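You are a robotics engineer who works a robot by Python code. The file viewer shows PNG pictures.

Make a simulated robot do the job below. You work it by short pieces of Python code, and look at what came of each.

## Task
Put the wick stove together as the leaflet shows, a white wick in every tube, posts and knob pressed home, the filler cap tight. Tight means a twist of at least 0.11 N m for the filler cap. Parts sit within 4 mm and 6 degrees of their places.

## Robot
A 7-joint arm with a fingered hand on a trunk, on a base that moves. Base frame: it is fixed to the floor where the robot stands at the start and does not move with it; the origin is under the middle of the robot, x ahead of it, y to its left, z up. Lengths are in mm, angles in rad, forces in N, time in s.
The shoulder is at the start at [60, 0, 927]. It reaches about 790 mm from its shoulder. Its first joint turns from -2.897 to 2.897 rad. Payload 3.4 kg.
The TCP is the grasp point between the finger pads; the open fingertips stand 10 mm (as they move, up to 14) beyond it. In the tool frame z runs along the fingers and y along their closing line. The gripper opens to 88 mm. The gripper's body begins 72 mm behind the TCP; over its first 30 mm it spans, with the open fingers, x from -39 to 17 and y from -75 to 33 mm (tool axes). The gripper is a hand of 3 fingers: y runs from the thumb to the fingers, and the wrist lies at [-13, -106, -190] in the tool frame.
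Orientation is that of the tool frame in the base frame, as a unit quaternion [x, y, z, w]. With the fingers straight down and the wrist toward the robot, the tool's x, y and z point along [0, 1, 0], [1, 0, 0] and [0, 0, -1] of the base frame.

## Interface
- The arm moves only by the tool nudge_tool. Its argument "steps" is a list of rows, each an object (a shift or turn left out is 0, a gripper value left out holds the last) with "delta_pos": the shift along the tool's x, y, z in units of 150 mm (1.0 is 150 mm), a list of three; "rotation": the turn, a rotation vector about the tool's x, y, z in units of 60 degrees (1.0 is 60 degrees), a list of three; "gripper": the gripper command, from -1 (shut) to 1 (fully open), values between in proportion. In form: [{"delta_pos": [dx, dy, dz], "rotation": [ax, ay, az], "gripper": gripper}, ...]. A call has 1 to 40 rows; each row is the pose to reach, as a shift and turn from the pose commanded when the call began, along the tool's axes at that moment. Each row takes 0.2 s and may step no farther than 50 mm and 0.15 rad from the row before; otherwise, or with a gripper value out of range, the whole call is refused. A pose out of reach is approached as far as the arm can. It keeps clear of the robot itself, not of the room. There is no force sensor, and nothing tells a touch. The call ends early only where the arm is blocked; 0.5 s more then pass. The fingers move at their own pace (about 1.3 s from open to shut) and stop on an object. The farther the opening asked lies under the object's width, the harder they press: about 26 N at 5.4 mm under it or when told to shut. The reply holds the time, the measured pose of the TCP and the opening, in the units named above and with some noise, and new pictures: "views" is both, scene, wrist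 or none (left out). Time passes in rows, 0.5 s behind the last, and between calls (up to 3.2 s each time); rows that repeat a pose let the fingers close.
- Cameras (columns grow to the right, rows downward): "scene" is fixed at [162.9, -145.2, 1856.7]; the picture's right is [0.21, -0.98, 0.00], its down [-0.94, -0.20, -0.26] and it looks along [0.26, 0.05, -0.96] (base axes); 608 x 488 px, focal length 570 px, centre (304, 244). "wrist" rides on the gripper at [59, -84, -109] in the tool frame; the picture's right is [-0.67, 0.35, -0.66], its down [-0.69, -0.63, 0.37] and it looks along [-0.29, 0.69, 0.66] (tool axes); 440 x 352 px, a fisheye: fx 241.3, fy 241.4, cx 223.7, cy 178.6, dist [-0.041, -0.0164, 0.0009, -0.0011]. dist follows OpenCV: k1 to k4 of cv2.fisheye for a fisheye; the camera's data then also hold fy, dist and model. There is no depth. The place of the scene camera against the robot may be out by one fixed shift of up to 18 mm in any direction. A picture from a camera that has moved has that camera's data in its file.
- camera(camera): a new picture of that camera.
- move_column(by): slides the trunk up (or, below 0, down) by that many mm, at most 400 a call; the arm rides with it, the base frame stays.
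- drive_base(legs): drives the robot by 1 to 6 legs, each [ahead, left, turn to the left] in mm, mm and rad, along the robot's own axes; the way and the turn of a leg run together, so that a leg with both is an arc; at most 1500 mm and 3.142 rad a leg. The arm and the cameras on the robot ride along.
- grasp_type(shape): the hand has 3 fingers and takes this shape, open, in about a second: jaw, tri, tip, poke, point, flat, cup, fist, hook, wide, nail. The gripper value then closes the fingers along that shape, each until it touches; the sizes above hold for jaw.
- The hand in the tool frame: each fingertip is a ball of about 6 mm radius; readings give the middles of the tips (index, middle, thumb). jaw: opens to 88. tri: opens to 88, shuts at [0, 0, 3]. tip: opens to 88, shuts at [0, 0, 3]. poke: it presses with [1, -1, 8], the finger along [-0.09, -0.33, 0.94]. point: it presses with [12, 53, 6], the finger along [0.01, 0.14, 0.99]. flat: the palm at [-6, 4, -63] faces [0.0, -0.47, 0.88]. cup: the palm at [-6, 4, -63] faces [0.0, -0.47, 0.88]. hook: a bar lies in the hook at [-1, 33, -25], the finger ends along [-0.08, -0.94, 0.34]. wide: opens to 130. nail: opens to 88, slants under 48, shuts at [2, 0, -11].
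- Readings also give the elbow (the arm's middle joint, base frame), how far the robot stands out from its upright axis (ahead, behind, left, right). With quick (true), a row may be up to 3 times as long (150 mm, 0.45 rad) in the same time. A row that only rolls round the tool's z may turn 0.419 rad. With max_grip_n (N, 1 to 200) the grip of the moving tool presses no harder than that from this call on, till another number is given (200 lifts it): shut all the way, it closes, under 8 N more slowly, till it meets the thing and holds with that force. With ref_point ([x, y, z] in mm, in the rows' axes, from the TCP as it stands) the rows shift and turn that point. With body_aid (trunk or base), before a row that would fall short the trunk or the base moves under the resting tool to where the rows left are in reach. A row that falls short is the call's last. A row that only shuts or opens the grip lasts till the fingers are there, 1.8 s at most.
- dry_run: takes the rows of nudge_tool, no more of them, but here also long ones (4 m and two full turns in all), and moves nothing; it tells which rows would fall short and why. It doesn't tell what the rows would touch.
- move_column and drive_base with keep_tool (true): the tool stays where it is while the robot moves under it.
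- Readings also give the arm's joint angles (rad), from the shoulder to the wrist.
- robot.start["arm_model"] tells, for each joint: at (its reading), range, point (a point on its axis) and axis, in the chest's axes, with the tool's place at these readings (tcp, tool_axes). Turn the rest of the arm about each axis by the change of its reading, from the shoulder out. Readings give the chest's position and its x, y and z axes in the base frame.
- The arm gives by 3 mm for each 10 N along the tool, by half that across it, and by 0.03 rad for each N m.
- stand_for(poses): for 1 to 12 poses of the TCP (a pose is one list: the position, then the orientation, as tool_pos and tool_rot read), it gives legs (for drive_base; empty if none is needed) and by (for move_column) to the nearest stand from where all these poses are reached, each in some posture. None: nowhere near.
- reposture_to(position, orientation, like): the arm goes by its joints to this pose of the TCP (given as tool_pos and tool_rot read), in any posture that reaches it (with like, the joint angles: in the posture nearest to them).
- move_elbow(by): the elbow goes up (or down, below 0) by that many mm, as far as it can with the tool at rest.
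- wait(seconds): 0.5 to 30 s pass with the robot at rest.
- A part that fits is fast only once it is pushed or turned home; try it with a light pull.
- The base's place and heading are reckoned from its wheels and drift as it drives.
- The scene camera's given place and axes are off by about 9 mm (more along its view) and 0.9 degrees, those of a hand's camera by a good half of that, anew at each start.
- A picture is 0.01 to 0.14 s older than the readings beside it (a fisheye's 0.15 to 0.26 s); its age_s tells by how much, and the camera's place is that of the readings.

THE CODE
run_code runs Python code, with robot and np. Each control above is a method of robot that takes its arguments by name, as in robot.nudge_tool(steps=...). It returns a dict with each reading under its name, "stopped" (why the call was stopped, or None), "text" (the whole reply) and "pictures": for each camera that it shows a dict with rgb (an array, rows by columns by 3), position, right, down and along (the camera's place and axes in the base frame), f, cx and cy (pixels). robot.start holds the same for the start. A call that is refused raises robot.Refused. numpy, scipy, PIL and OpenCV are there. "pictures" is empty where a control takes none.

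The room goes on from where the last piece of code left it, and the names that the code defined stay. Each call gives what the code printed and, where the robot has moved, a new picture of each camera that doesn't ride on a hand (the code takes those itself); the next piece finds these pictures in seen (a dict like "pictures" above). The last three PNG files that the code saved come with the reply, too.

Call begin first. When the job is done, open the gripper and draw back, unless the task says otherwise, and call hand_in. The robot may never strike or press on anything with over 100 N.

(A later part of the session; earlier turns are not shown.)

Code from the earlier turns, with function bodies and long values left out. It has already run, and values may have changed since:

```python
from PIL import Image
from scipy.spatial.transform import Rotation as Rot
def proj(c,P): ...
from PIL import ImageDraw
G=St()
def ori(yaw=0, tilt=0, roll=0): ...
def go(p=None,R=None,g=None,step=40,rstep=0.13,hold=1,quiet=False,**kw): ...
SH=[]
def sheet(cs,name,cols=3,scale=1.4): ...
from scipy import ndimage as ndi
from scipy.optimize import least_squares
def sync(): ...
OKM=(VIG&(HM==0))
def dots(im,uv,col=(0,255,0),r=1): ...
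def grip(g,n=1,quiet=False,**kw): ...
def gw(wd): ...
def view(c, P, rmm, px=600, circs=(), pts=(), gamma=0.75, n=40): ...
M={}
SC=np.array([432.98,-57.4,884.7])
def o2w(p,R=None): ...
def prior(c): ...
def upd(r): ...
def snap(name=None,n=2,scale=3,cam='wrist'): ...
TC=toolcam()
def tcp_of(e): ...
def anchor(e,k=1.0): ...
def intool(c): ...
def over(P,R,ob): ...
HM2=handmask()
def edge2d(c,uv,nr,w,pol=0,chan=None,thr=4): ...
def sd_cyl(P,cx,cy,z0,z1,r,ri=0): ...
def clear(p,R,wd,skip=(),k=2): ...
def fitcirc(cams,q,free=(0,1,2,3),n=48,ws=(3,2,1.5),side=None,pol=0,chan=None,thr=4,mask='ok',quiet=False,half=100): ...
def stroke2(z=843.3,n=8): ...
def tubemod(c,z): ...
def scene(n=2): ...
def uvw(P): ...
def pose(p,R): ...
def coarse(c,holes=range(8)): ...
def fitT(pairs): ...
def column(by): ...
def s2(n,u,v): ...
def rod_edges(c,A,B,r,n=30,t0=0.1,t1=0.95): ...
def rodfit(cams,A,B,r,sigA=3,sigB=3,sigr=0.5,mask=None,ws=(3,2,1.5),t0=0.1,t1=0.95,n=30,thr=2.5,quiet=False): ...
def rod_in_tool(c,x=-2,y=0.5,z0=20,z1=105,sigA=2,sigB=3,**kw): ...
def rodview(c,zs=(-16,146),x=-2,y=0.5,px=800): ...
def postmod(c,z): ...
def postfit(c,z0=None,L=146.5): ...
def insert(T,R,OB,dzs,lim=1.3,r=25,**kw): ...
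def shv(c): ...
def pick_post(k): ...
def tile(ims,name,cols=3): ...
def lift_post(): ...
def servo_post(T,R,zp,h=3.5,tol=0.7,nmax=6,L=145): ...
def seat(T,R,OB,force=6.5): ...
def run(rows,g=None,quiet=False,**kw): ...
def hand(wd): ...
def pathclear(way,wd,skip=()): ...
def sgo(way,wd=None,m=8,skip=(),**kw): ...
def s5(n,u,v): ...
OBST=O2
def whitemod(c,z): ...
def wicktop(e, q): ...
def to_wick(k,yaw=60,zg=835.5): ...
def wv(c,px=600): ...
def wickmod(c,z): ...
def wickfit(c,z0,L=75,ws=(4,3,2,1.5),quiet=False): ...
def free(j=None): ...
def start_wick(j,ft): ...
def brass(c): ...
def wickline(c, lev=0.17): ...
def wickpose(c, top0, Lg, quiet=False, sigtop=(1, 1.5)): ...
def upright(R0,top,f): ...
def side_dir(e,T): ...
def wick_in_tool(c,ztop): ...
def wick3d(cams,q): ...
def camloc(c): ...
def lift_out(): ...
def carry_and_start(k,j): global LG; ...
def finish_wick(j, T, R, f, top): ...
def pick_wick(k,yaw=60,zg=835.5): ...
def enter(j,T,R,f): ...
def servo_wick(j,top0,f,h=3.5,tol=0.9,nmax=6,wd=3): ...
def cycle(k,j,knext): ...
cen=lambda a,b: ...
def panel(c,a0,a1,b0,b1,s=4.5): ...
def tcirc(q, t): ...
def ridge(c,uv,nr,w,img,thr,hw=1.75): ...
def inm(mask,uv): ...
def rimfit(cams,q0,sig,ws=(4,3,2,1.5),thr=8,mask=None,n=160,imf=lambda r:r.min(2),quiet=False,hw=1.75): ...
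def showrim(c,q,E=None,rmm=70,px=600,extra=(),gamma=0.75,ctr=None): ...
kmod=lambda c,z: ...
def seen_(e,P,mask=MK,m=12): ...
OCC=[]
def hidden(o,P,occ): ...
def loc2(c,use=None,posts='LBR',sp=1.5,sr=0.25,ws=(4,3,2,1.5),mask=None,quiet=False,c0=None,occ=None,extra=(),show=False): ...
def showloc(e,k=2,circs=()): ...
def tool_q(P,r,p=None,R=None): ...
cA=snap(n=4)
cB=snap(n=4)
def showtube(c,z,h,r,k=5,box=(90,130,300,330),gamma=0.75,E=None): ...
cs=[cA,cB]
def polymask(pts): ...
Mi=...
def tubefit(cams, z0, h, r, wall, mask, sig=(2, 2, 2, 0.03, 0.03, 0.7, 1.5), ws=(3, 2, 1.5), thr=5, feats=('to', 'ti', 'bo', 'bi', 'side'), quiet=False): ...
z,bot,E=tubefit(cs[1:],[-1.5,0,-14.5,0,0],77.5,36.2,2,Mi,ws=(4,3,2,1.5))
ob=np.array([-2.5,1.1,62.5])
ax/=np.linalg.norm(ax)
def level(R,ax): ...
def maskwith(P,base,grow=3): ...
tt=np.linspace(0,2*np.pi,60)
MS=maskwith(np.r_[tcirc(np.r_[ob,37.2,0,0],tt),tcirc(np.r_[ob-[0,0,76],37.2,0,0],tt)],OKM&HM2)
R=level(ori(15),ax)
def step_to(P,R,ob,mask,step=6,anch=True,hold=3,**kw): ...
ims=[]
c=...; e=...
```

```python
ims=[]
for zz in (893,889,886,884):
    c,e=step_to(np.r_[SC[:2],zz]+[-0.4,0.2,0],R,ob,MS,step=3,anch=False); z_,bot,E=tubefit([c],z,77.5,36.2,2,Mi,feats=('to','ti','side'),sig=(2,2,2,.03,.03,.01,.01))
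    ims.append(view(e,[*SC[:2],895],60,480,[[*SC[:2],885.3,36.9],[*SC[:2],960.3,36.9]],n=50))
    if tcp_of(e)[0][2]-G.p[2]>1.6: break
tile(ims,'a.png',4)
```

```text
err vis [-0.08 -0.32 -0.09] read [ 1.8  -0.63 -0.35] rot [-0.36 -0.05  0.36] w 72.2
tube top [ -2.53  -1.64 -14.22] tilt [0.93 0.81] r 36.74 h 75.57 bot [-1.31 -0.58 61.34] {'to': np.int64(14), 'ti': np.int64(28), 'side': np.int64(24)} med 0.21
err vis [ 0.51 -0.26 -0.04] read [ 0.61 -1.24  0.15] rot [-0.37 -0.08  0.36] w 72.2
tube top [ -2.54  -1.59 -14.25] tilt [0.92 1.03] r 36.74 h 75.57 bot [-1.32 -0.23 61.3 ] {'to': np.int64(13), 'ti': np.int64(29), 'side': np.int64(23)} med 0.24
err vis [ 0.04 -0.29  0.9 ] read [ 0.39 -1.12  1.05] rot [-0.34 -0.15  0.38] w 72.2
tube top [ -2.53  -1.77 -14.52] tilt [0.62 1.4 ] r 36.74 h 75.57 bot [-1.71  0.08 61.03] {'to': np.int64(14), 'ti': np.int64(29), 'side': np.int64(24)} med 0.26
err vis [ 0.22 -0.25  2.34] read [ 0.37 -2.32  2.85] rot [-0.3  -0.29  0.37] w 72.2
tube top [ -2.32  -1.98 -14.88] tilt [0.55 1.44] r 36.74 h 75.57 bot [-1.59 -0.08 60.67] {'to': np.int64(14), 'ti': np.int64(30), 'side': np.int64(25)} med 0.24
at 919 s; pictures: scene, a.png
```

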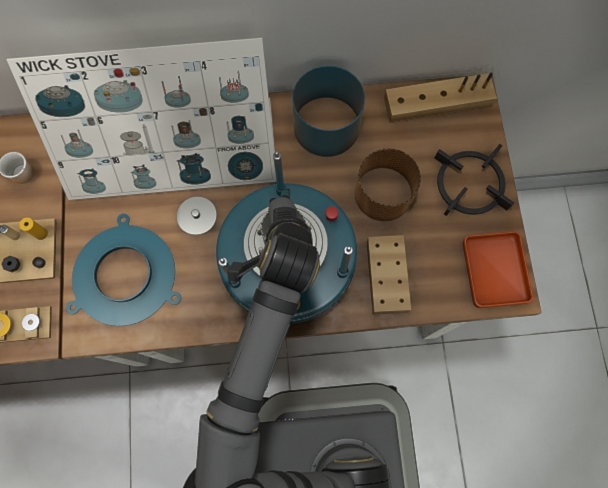

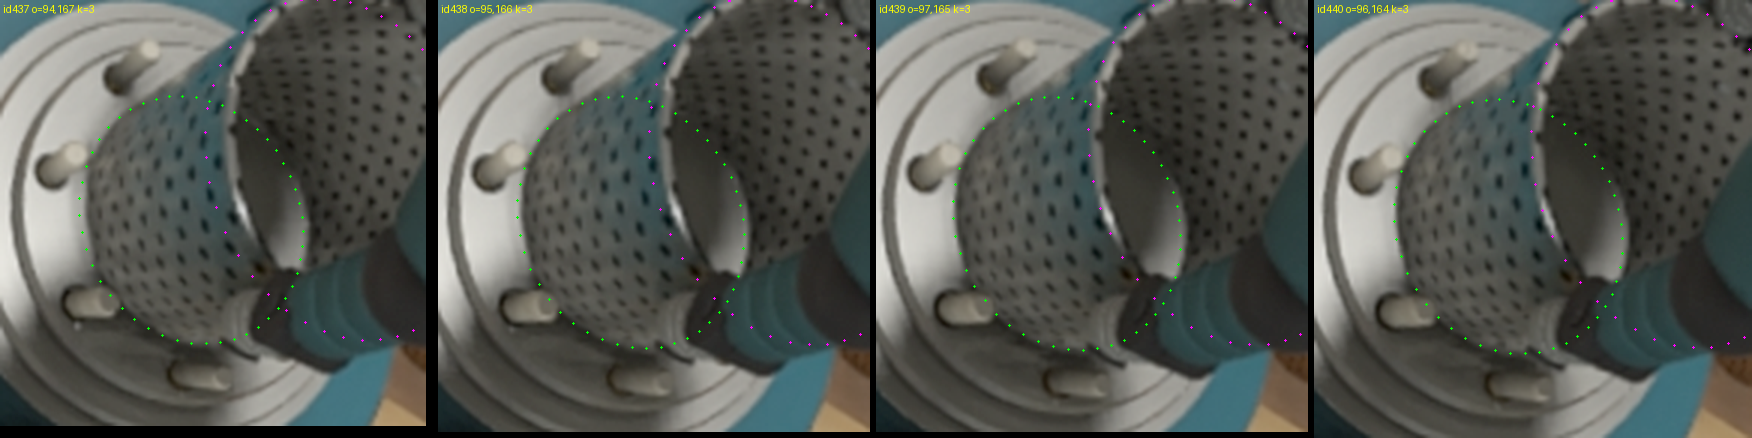

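```python
go(G.p+[0,0,2],hold=1,quiet=True); grip(1,n=3,max_grip_n=200)
go(G.p+[0,0,35],step=9,hold=0,quiet=True)
OBST['inner']=(SC[0],SC[1],885,961,37,35); OCC[:]=[(SC[0],SC[1],885,961,37.5)]
sgo([(G.p+[0,0,60],ori(15))],hold=3,quiet=True); c1=snap(n=3); e1=loc2(c1,use=['s1','s2','s3','tank','capt','knobt']); anchor(e1)
sgo([([470,-20,1045],ori(0))],hold=3,quiet=True); c2=snap(n=3); e2=loc2(c2,use=['s1','s2','s3','tank','capt','knobt'])
qi,E=rimfit([e1,e2],[*SC[:2],960.5,35.9,0,0],[3,3,3,.3,.03,.03],mask=OKM,ws=(2.5,1.5))
tile([showrim(e,qi,x,80,800,extra=[[*SC[:2],885.3,36.9]],ctr=[*SC[:2],925]) for e,x in zip([e1,e2],E)],'a.png',2)
```

```text
w 85.4 tips [[4.8, 49.5, 2.0], [-9.3, 50.1, 2.1], [0.0, -50.4, 1.6]] err [ 0.43 -1.98  0.62]
loc2 441 [-1.    0.91 -1.32] [-0.11  0.    0.01] [('s1', 27), ('s2', 26), ('s3', 37), ('tank', 23), ('capt', 28), ('L', 43), ('B', 44), ('R', 46)] med 0.15 sd [0.35 0.55 0.47]
anchor [-0.02  0.19 -0.25] [-0.31 -0.18  0.32]
loc2 442 [-0.56 -0.59 -0.04] [0.08 0.12 0.23] [('s1', 10), ('s2', 16), ('s3', 38), ('tank', 18), ('L', 24), ('B', 48), ('R', 11)] med 0.21 sd [0.75 0.46 0.64]
rim [432.32 -58.77 959.8   36.76] [-0.27 -1.12] n [115, 84] med 0.3
at 925 s; pictures: scene, a.png
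```

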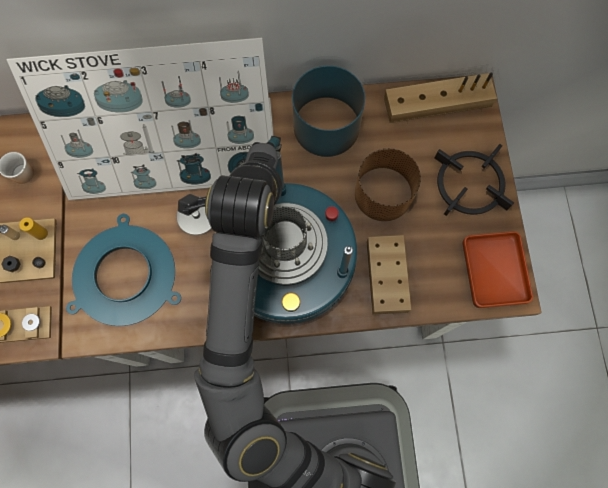

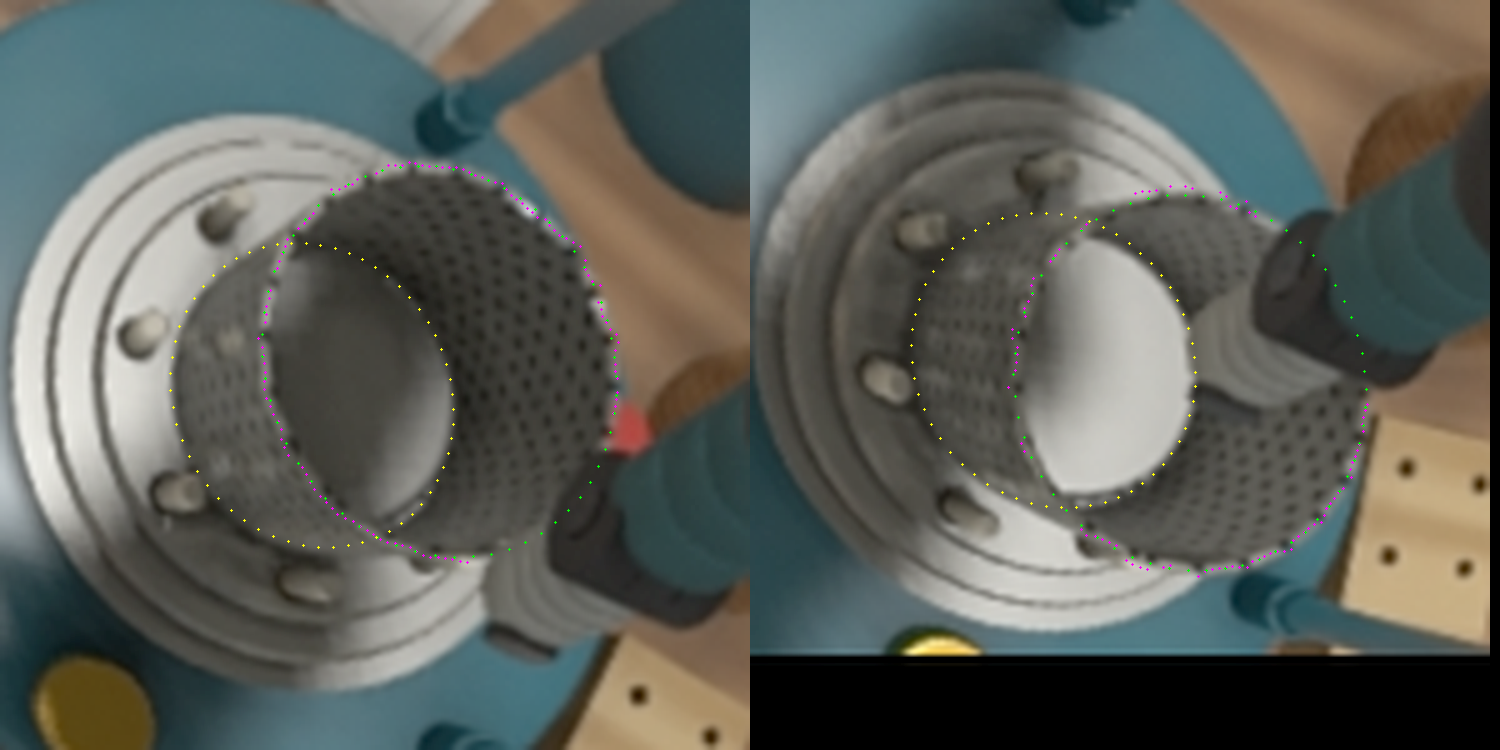

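```python
print({k:v for k,v in G.last.items() if k not in('pictures','text')})
sgo([([440,-20,1065],ori(10))],hold=1,quiet=True)
r=robot.drive_base(legs=[[0,260,0]]); upd(r); sync(); print(r['stopped'],G.p,{k:v for k,v in r.items() if 'base' in k})
prs=[]
for p,R in [([420,20,1050],ori(0)),([450,-30,1050],ori(15))]:
    sgo([(p,R)],hold=3,quiet=True); c=snap(n=3); e=loc2(c,use=['s1','s2','s3','tank','capt','knobt'],sp=4,sr=0.4,ws=(8,6,4,3,2,1.5)); prs.append((c,e))
tile([showloc(e,2,[[*SC[:2],960,36]]) for c,e in prs],'a.png',2); print(G.last['elbow'] if 'elbow' in G.last else G.last.keys())
```

```text
{'stopped': None, 't': 925.4, 'tool_pos': [470.6, -17.7, 1046.1], 'tool_rot': [0.71, 0.704, 0.0, -0.002], 'width': 85.4, 'shape': 'jaw', 'fingertips': [[4.8, 49.5, 2.0], [-9.3, 50.1, 2.1], [0.0, -50.4, 1.6]], 'joint angles': [-1.117, 0.815, -1.871, 1.042, 0.923, 1.489, 0.061], 'elbow': [115.8, -73.9, 1054.5], "joints allow a turn about the tool's z of": [0.698, -1.396], 'trunk travel left (down, up)': [-342.0, 248.0], 'robot x, y, heading': [-3.4, -266.0, 0.29], 'stands out': [587.0, 269.0, 272.0, 278.0], 'chest position': [-4.8, -265.0, 868.5], 'chest axes': [[0.9588, 0.2839, 0.0002], [-0.2839, 0.9588, -0.0009], [-0.0005, 0.0008, 1.0]]}
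None [ 366.04  226.95 1065.32] {}
loc2 443 [-1.48  2.91  0.1 ] [0.05 0.15 0.03] [('s1', 40), ('s2', 40), ('s3', 37), ('tank', 18), ('capt', 17), ('L', 46), ('B', 38), ('R', 48)] med 0.12 sd [0.39 0.66 0.78]
loc2 444 [-1.71  2.76  0.4 ] [0.04 0.24 0.06] [('s1', 20), ('s2', 31), ('s3', 39), ('tank', 23), ('capt', 23), ('L', 39), ('B', 47), ('R', 7)] med 0.17 sd [0.46 0.5  0.57]
[102.2, 52.6, 1096.1]
at 932 s; pictures: scene, a.png
```

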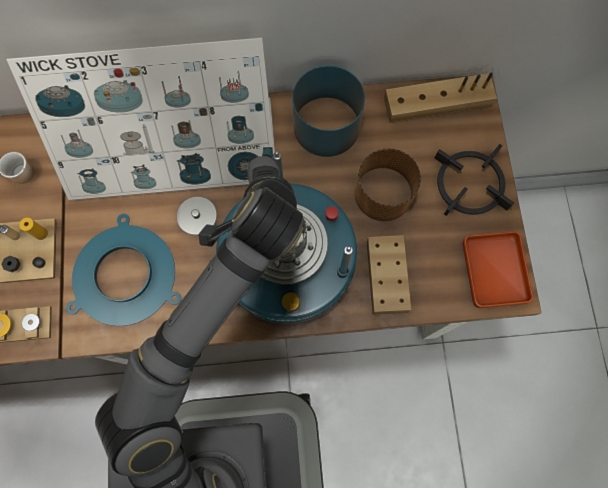

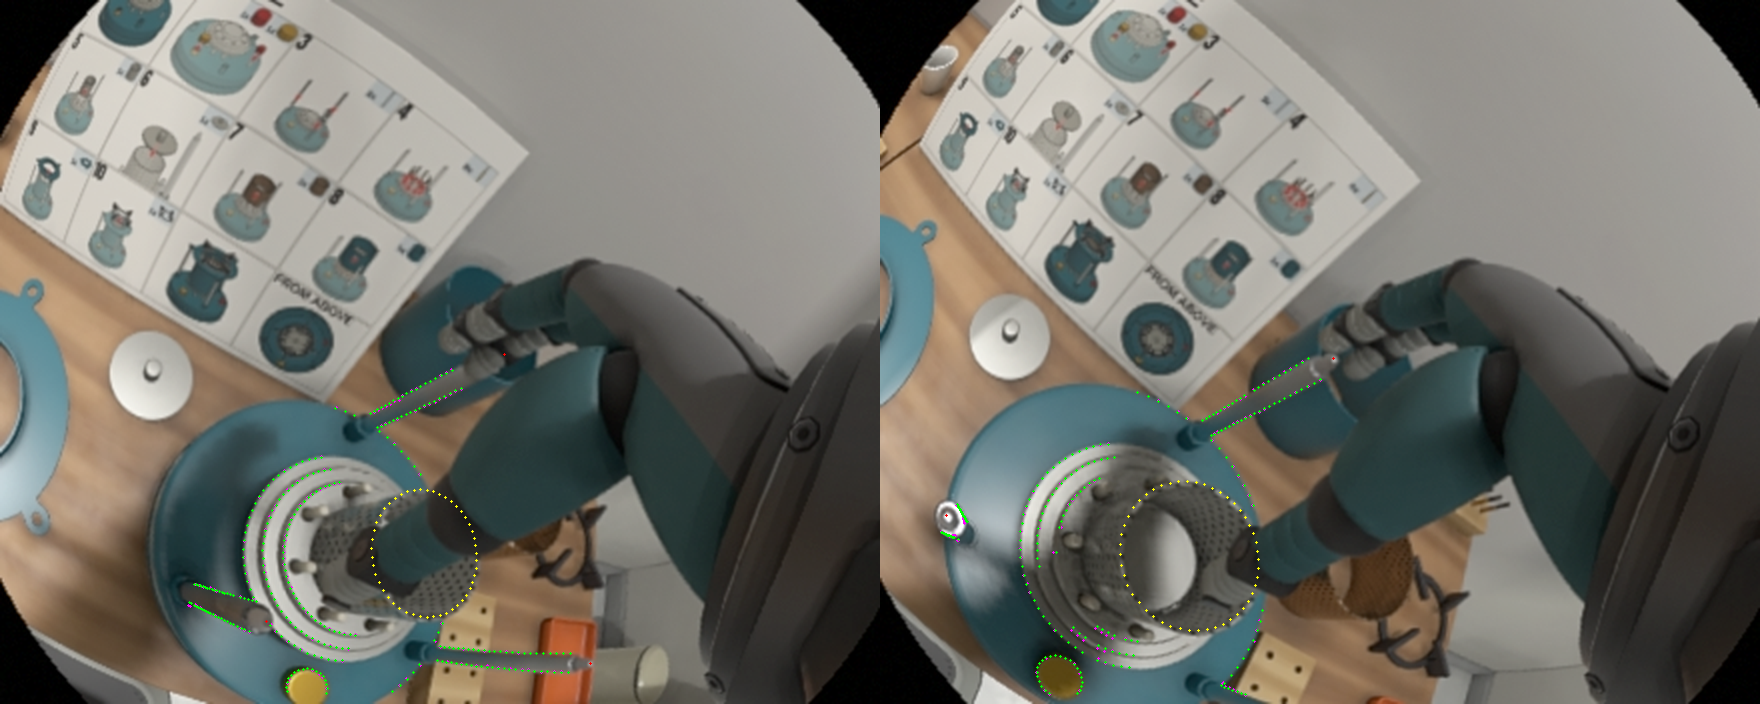

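```python
fitT(prs); sync()
def armclear(p=None,R=None,el=None):
    p=G.p if p is None else p; R=G.R if R is None else R
    w_=p+R.apply([-13,-106,-190]); el=o2w(np.array(G.last['elbow'],float),G.oR)[0] if el is None else el
    P=w_+(el-w_)*np.linspace(0,1,40)[:,None]
    return sorted((round(float(sd_cyl(P,*o).min()-48),1),k) for k,o in OBST.items())[:2],el.round()
VP=[]
for p,R in [([400,130,1045],ori(0)),([400,220,930],ori(0)),([350,230,900],ori(0)),([440,150,900],ori(0))]:
    sgo([(p,R)],hold=3,quiet=True); c=snap(n=3); VP.append(c); print(armclear())
sheet(VP,'a.png',2,2)
```

```text
rot [[0.05 0.15 0.56]
 [0.04 0.24 0.59]]
t [[-1.84 -3.9   0.22]
 [-2.13 -4.06  0.52]]
T [-1.99 -3.98  0.37] 0.5736092182646072
([(199.6, 'postL'), (272.8, 'table')], array([  21.,  148., 1081.]))
([(174.2, 'postL'), (230.1, 'table')], array([ -10.,  197., 1038.]))
([(186.5, 'postL'), (213.5, 'table')], array([ -64.,  203., 1021.]))
([(93.5, 'postL'), (174.4, 'inner')], array([  25.,  182., 1049.]))
at 937 s; pictures: scene, a.png
```

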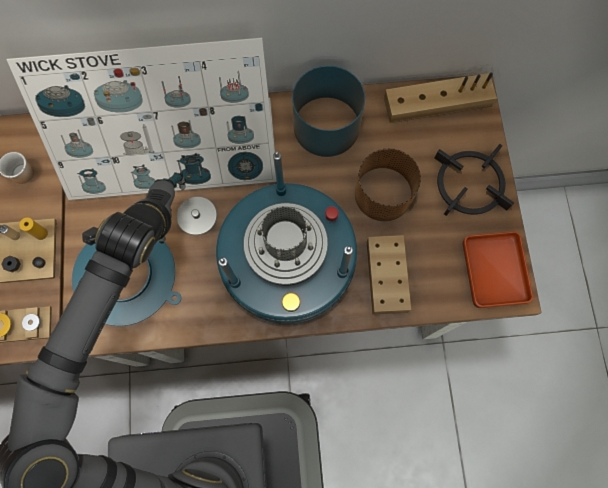

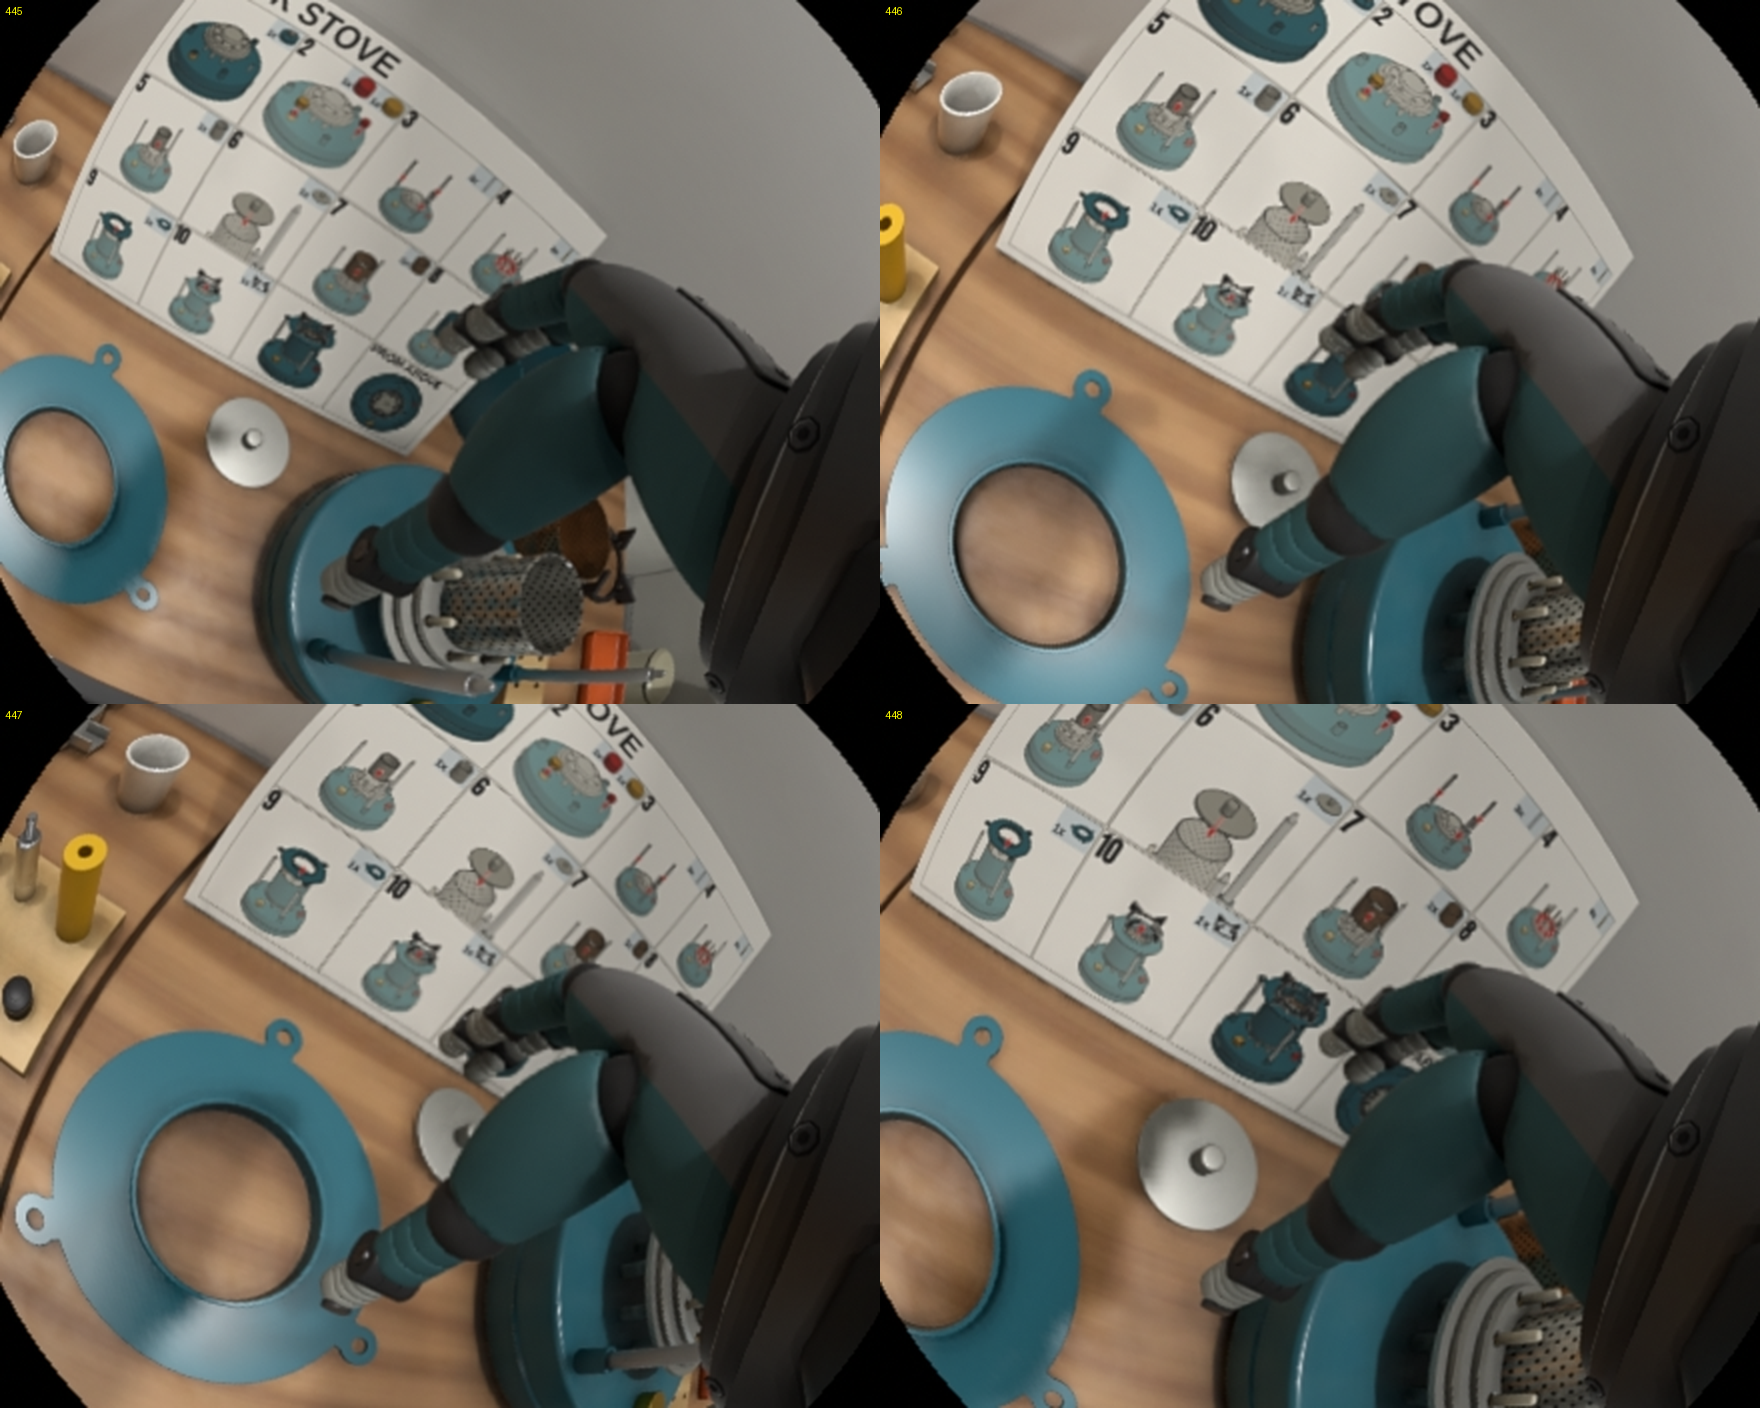

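```python
EP=[prior(c) for c in VP]
ql=fitcirc([EP[0],EP[1],EP[3],prs[0][1],prs[1][1]],M['lid'],side='far',pol=0,half=130)
for e in (EP[1],EP[3]): fitcirc([e],ql,free=(0,1),side='far',half=130)
ims=[view(e,[*ql[:2],772],48,600,[ql,[*ql[:2],785,6.5],[*ql[:2],769,6.5]],n=24) for e in (EP[3],EP[1],prior(SH[424]))]
ims+=[panel(SH[448],a,a+90,5,90,6.5) for a in (5,105,205)]; tile(ims,'a.png',3)
```

```text
fit [479.2  137.99 769.11  39.37] n 198 med 0.14
fit [478.63 138.31 769.11  39.37] n 23 med 0.07
fit [481.15 135.09 769.11  39.37] n 47 med 0.22
at 937 s; pictures: a.png
```

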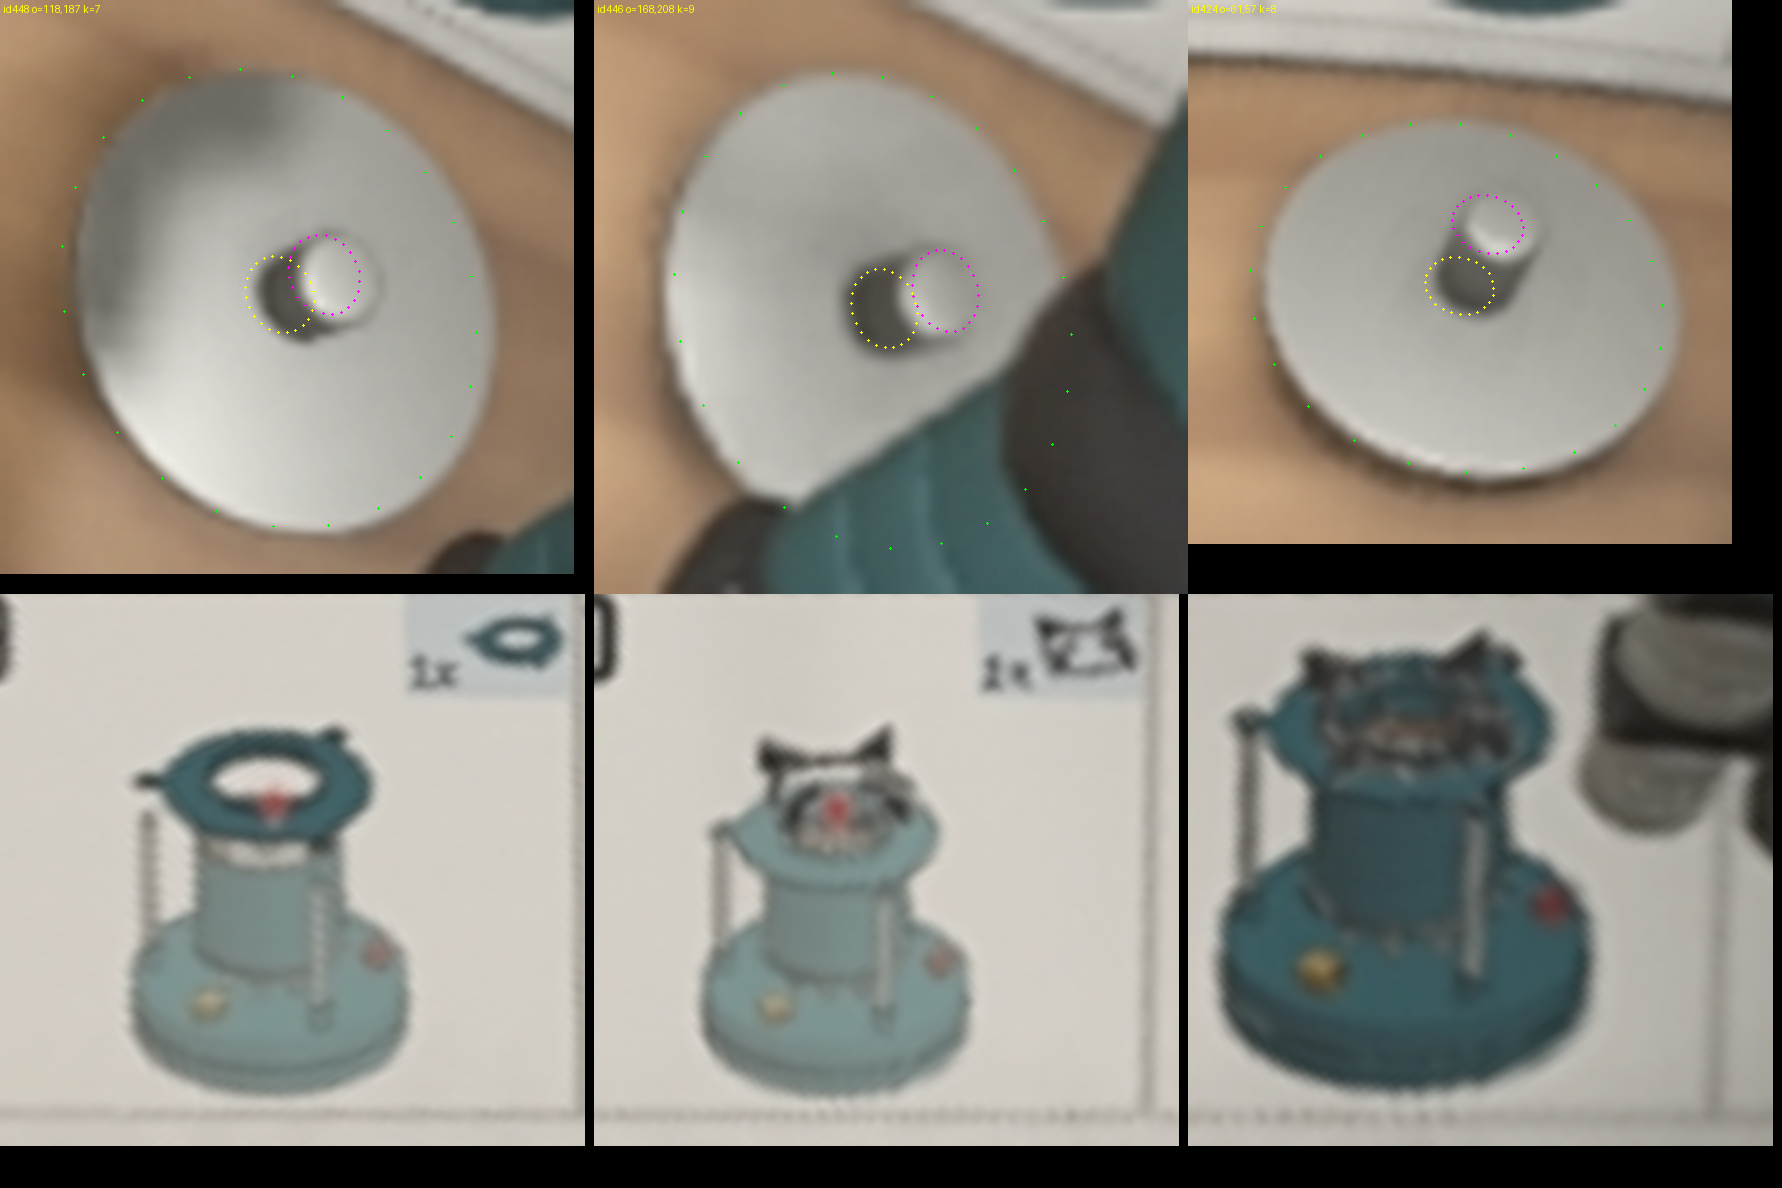

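```python
R=ori(-5); GK=np.array([-2,0.5,0]); tg=over([480,136.8,0],R,GK)
print(clear(tg+[0,0,781],R,34,('lid','lidk','table'),4))
grip(gw(36),n=1,quiet=True)
sgo([(tg+[0,0,860],R),(tg+[0,0,808],R)],hold=3,quiet=True,step=20); print(armclear())
c=snap(n=3); ct=intool(c)
def discfit(cams,q0,sig,mask,ws=(4,3,2,1.5),thr=4,n=120,chan=None,pol=0,quiet=False,tsel=None):
    q0=np.array(q0,float); q=q0.copy(); sig=np.array(sig,float); t=np.linspace(0,2*np.pi,n,endpoint=False) if tsel is None else tsel
    for w_ in ws:
        D=[]
        for c in cams:
            uv=proj(c,tcirc(q,t)); tg=proj(c,tcirc(q,t+0.01))-uv; tg/=np.linalg.norm(tg,axis=1)[:,None]; nr=np.c_[tg[:,1],-tg[:,0]]
            nr*=np.sign(((proj(c,tcirc(q+[0,0,0,.5,0,0],t))-uv)*nr).sum(1))[:,None]
            ok,e=edge2d(c,uv,nr,w_,pol,chan,thr); ok&=inm(mask,uv); D.append((c,t[ok],e[ok],nr[ok]))
        rr=lambda z:np.concatenate([((proj(c,tcirc(z,tt))-e)*nr).sum(1) for c,tt,e,nr in D])
        def res(z):
            r=rr(z); return np.r_[np.sign(r)*np.sqrt(np.log1p((r/0.4)**2))*0.8,(z-q0)/sig]
        q=least_squares(res,q,x_scale=sig).x
    if not quiet: print('disc',q[:4],np.degrees(q[4:]),'n',[len(d[1]) for d in D],'med',np.median(abs(rr(q))).round(2))
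    return q,[d[2] for d in D]
q0=tool_q([480,136.8,769],40); q,E=discfit([ct],q0,[3,3,1,1,1e-3,1e-3],OKM&HM2,ws=(6,4,3,2,1.5),chan=[1,0,-1],pol=1); print(q0)
showrim(ct,q,E[0],55,900,extra=[[q[0],q[1],q[2]-16,7.5],[q[0],q[1],q[2],7.5]]).save('a.png')
```

```text
[(13.8, 'fing', 'leaflet'), (34.6, 'thumb', 'plate'), (45.6, 'palm', 'tank'), (52.3, 'thumb', 'leaflet')]
([(63.4, 'postL'), (120.8, 'inner')], array([  66.,  191., 1018.]))
disc [-2.51 -0.32 39.   40.1 ] [-0.  0.] n [53] med 0.12
[-2.   0.5 39.  40.   0.   0. ]
at 941 s; pictures: scene, a.png
```

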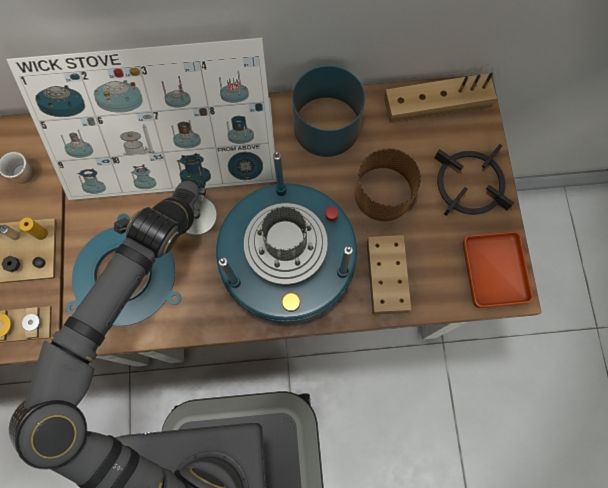

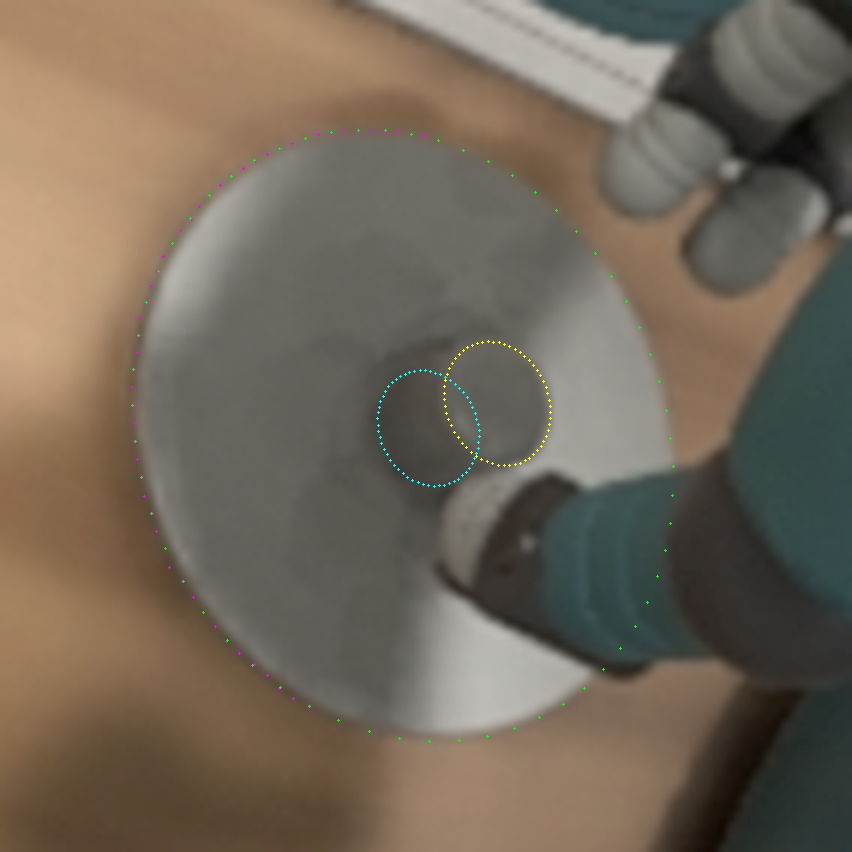

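```python
go(G.p+G.R.apply([-0.5,-0.5,0])+[0,0,-27],step=8,hold=3,quiet=True)
ML=OKM&HM2; c=snap(n=3); ct=intool(c); q1,E=discfit([ct],[-2,0.2,12,40.1,0,0],[2,2,1,.1,1e-3,1e-3],ML,chan=[1,0,-1],pol=1); ims=[showrim(ct,q1,E[0],55,620,extra=[[q1[0],q1[1],q1[2]-16,7.5]])]
grip(-1,n=3,max_grip_n=12)
c=snap(n=3); ct=intool(c); q2,E=discfit([ct],q1,[2,2,.5,.1,1e-3,1e-3],ML,chan=[1,0,-1],pol=1); ims.append(showrim(ct,q2,E[0],55,620))
go(G.p+[0,0,25],step=6,hold=3,quiet=True); print(G.last['fingertips'],G.w)
c=snap(n=3); ct=intool(c); q3,E=discfit([ct],q2,[2,2,1,.1,.05,.05],ML,chan=[1,0,-1],pol=1); ims.append(showrim(ct,q3,E[0],55,620)); tile(ims,'a.png',3)
```

```text
disc [-2.31 -0.26 11.27 40.12] [0. 0.] n [48] med 0.19
w 9.1 tips [[4.4, 8.0, 2.6], [-9.5, 9.4, 3.2], [-0.6, -11.3, 2.3]] err [-0.54  1.96  0.37]
disc [-2.44 -1.67 11.4  40.11] [0. 0.] n [48] med 0.14
[[6.1, 8.3, 3.1], [-9.2, 9.6, 3.5], [1.3, -11.1, 2.0]] 8.2
disc [-3.27 -1.24 11.29 40.11] [ 0.4  -3.18] n [37] med 0.21
at 946 s; pictures: scene, a.png
```

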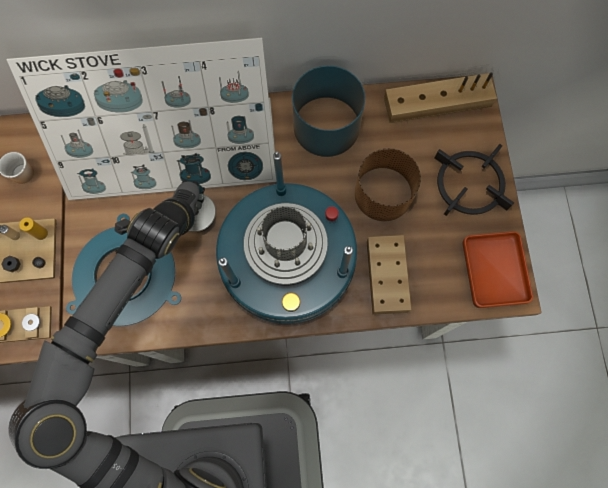

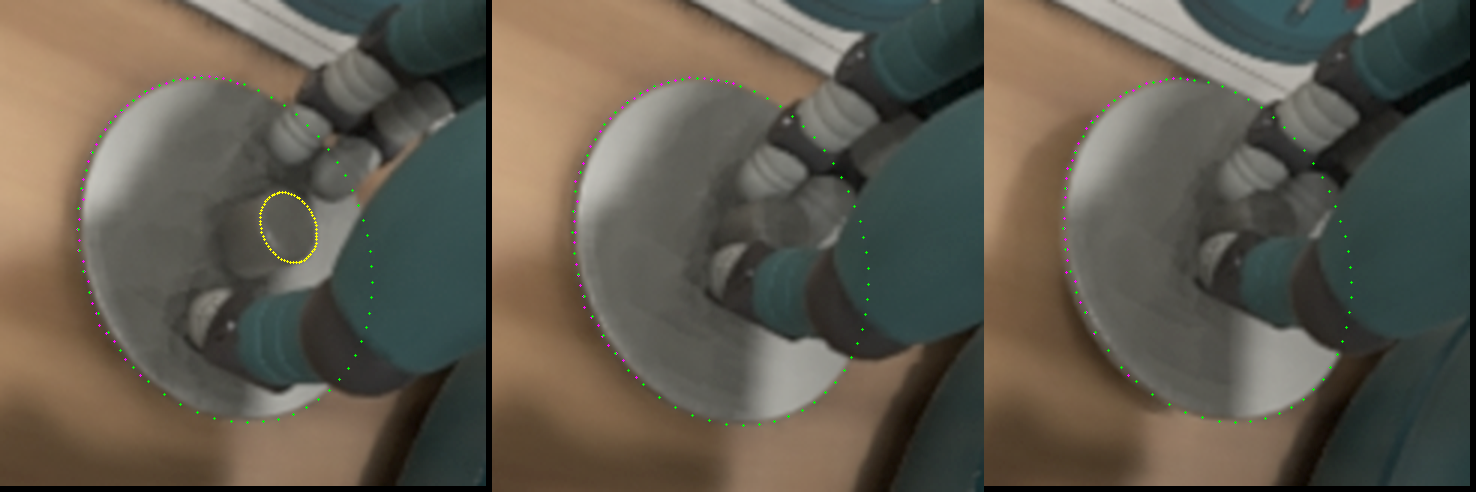

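```python
OBST.pop('lid'); OBST.pop('lidk')
sgo([(G.p+[-15,0,60],G.R),(G.p*[1,1,0]+[-15,0,1055],G.R)],step=22,hold=2,quiet=True); cs=[snap(n=2)]
R=ori(5); ob=np.array([-2.5,-1.6,11.4])
sgo([(over([*SC[:2],1040],R,ob),R)],step=22,hold=2,quiet=True); cs.append(snap(n=3))
sgo([(over([*SC[:2],995],R,ob),R)],step=15,hold=3,quiet=True); cs.append(snap(n=3)); print(G.last['fingertips'],G.w)
ML2=polymask([(90,130),(200,130),(200,178),(196,215),(180,235),(190,262),(225,270),(225,330),(90,330)])
ims=[]
for c in cs:
    ct=intool(c); q3,E=discfit([ct],q2,[2,2,1,.1,.05,.05],ML2,ws=(3,2,1.5)); ims.append(showrim(ct,q3,E[0],55,620))
tile(ims,'a.png',3)
```

```text
[[4.5, 6.0, 2.8], [-9.3, 9.0, 3.4], [-0.6, -12.2, 2.6]] 7.2
disc [-3.89 -1.03 12.69 40.06] [-1.03  0.59] n [73] med 0.12
disc [-4.64 -0.88 12.39 40.07] [ 2.24 -0.58] n [69] med 0.2
disc [-4.31 -1.26 12.13 40.08] [4.44 0.38] n [69] med 0.36
at 953 s; pictures: scene, a.png
```

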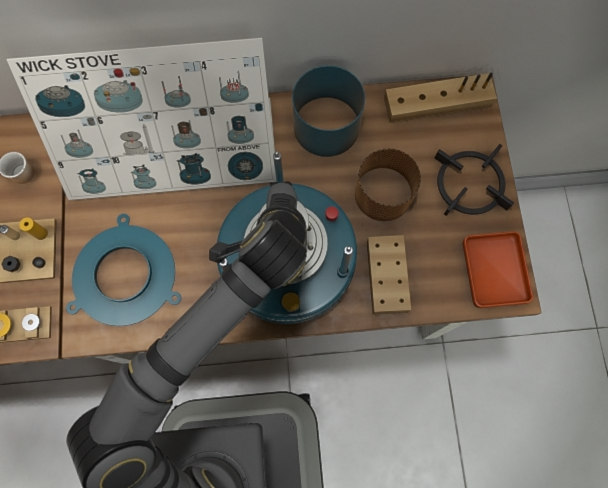

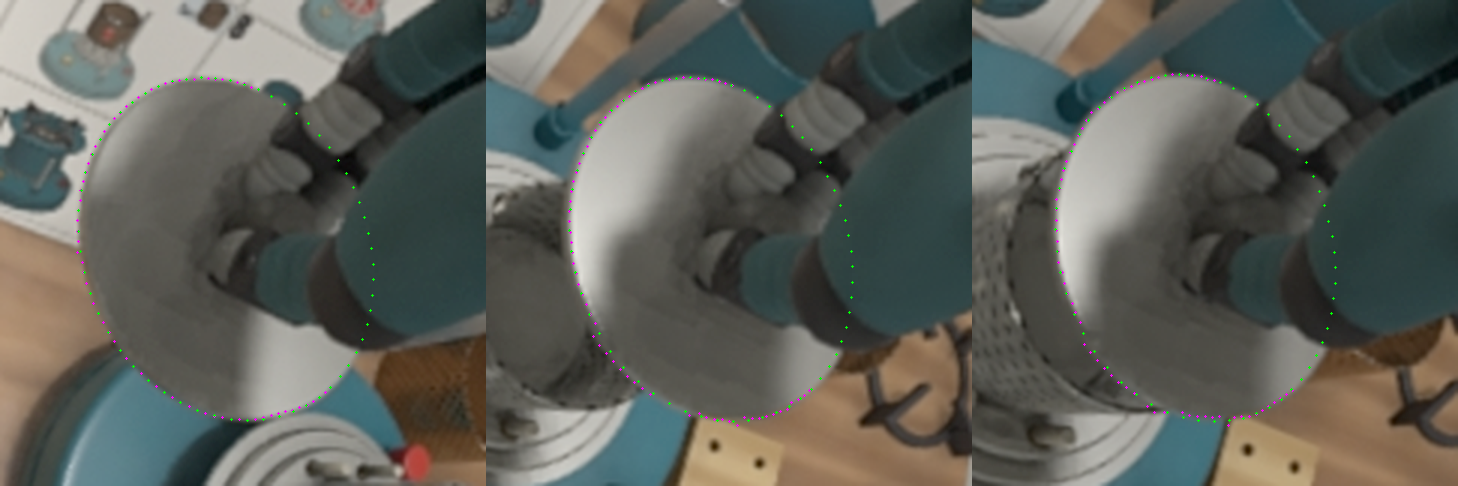

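```python
def circ3(ft):
    A,B,C=np.array(ft)[:,:2]; return np.linalg.solve(2*np.array([B-A,C-A]),[B@B-A@A,C@C-A@A])
ob=np.array([-4.4,-1.2,12.0]); TL=np.array([432.6,-58.0,0])
MS=maskwith(tcirc(np.r_[ob,42,0,0],tt),OKM&HM2); U5=['s1','s2','s3','tank','capt','knobt']
anchor(loc2(cs[-1],use=U5,mask=MS)); ims=[]
def lidpose(c):
    ct=intool(c); q,E=discfit([ct],np.r_[ob,40.1,0,0],[2,2,.5,.1,.02,.02],ML2,ws=(2,1.5)); print('  fingers',circ3(G.last['fingertips']),G.w); return q
for zz in (976,973):
    c,e=step_to(TL+[0,0,zz],R,ob,MS,use=U5,hold=2); q=lidpose(c); ob[:2]=0.5*(q[:2]+circ3(G.last['fingertips']))
ims.append(view(e,TL+[0,0,960],60,480,[[*TL[:2],960.3,36.9],[*TL[:2],963.3,40.1]],n=50))
for zz in (967,964,962):
    c,e=step_to(TL+[0,0,zz],R,ob,MS,step=3,anch=False,use=U5,hold=2); q=lidpose(c)
    ims.append(view(e,TL+[0,0,960],60,480,[[*TL[:2],960.3,36.9],[*TL[:2],963.3,40.1]],n=50))
    if tcp_of(e)[0][2]-G.p[2]>1.5: break
tile(ims,'a.png',4)
```

```text
loc2 455 [ 0.74 -0.63  0.22] [0.08 0.07 0.05] [('s1', 25), ('s2', 26), ('s3', 37), ('tank', 14), ('capt', 28), ('L', 42), ('B', 41), ('R', 48)] med 0.18 sd [0.31 0.45 0.4 ]
anchor [-0.03  0.39 -0.67] [ 0.09 -0.28 -0.02]
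err vis [-0.23 -0.49  1.19] read [-0.22 -0.15 -0.02] rot [-0.09  0.18 -0.06] w 7.2
disc [-4.66 -0.08 12.31 40.05] [1.43 0.6 ] n [65] med 0.22
  fingers [-4.32 -1.34] 7.2
err vis [-0.33 -0.16 -0.49] read [-0.44  0.79 -0.92] rot [-0.11  0.24 -0.07] w 7.2
disc [-4.69 -0.11 12.3  40.06] [1.57 0.81] n [62] med 0.19
  fingers [-4.32 -1.34] 7.2
err vis [ 0.17 -0.22 -0.39] read [-0.02  1.01 -1.23] rot [-0.12 -0.11 -0.06] w 7.7
disc [-4.53 -0.28 12.42 40.04] [1.99 0.96] n [68] med 0.21
  fingers [-3.87 -0.93] 7.7
err vis [ 0.65  0.15 -0.12] read [-0.52  0.8  -1.13] rot [-0.01 -0.29 -0.04] w 7.7
disc [-4.57 -0.4  12.34 40.05] [1.98 0.88] n [71] med 0.17
  fingers [-3.87 -0.93] 7.7
err vis [0.1  0.14 0.84] read [-0.72  0.6   0.47] rot [ 0.03 -0.23 -0.03] w 7.8
disc [-4.78 -0.47 12.19 40.07] [ 1.35 -0.06] n [67] med 0.27
  fingers [-3.87 -0.93] 7.8
at 957 s; pictures: scene, a.png
```

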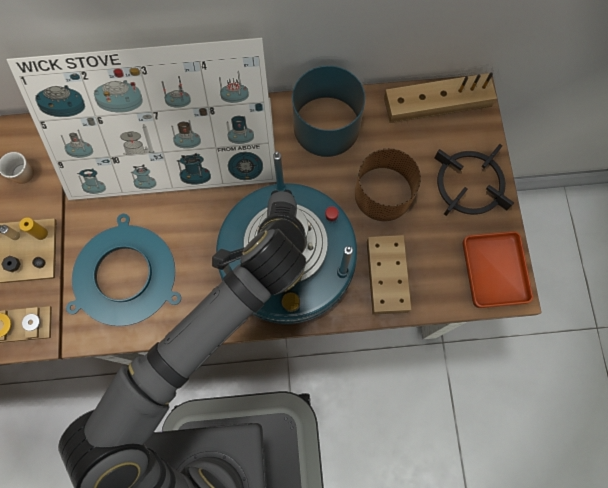

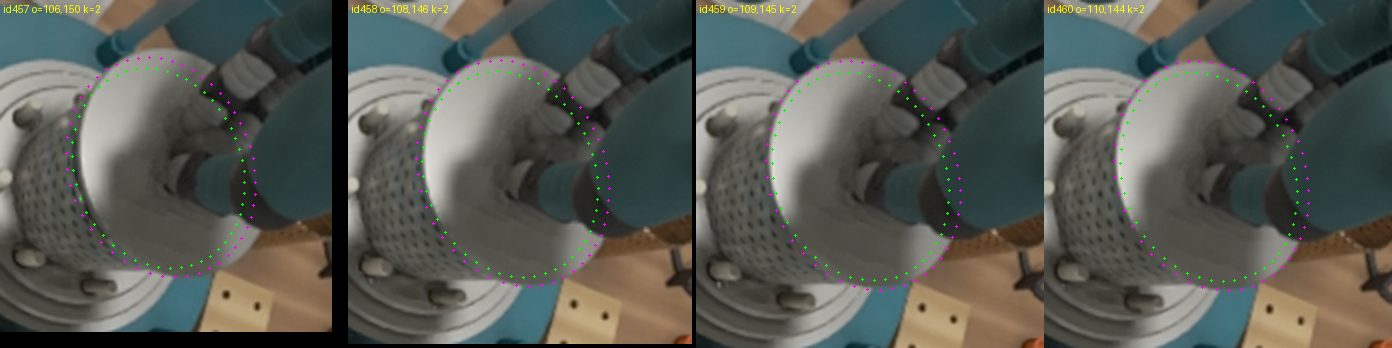

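```python
c,e=step_to(TL+[0,0,960.5],R,ob,MS,step=3,anch=False,use=U5,hold=2); q=lidpose(c)
go(G.p+[0,0,2],hold=1,quiet=True); grip(gw(40),n=2,max_grip_n=200)
go(G.p+[0,0,30],step=8,hold=0,quiet=True); go(G.p+[0,0,40],step=20,hold=0,quiet=True); grip(1,n=1,quiet=True)
OBST['lid']=(SC[0],SC[1],958,965,41); OBST['lidk']=(SC[0],SC[1],960,981,8); OCC[:]=[(SC[0],SC[1],885,961,37.5),(SC[0],SC[1],958,966,41)]
es=[]
for p,R in [([440,-45,1045],ori(10)),([380,40,1040],ori(-10))]:
    sgo([(p,R)],hold=3,quiet=True); c=snap(n=3); es.append(loc2(c,use=U5 if p[1]<0 else ['tank','capt','knobt']))
q,E=discfit(es,[*TL[:2],963,40,0,0],[2,2,2,.5,.05,.05],OKM,ws=(3,2,1.5))
tile([showrim(e,q,x,75,800,extra=[[*SC[:2],885.3,36.9]],ctr=[*SC[:2],935]) for e,x in zip(es,E)],'a.png',2)
```

```text
err vis [0.08 0.51 1.24] read [1.02 0.22 2.87] rot [-0.04 -0.33 -0.13] w 8.1
disc [-5.28 -0.27 11.73 40.13] [ 1.52 -0.27] n [67] med 0.21
  fingers [-4.04 -1.48] 8.1
w 39.2 tips [[5.8, 26.1, 3.9], [-8.6, 26.0, 3.1], [-0.7, -26.8, 2.6]] err [1.19 0.33 1.07]
loc2 462 [-0.14 -0.63 -0.45] [0.01 0.   0.11] [('s1', 23), ('s2', 27), ('s3', 36), ('tank', 24), ('capt', 28), ('L', 42), ('B', 48), ('R', 40)] med 0.16 sd [0.4  0.49 0.47]
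loc2 463 [ 0.48  0.65 -0.96] [0.05 0.05 0.07] [('tank', 21), ('capt', 28), ('L', 36), ('B', 20), ('R', 46)] med 0.16 sd [0.46 0.71 0.85]
disc [433.07 -58.85 961.96  40.06] [-0.37 -2.15] n [84, 26] med 0.18
at 975 s; pictures: scene, a.png
```

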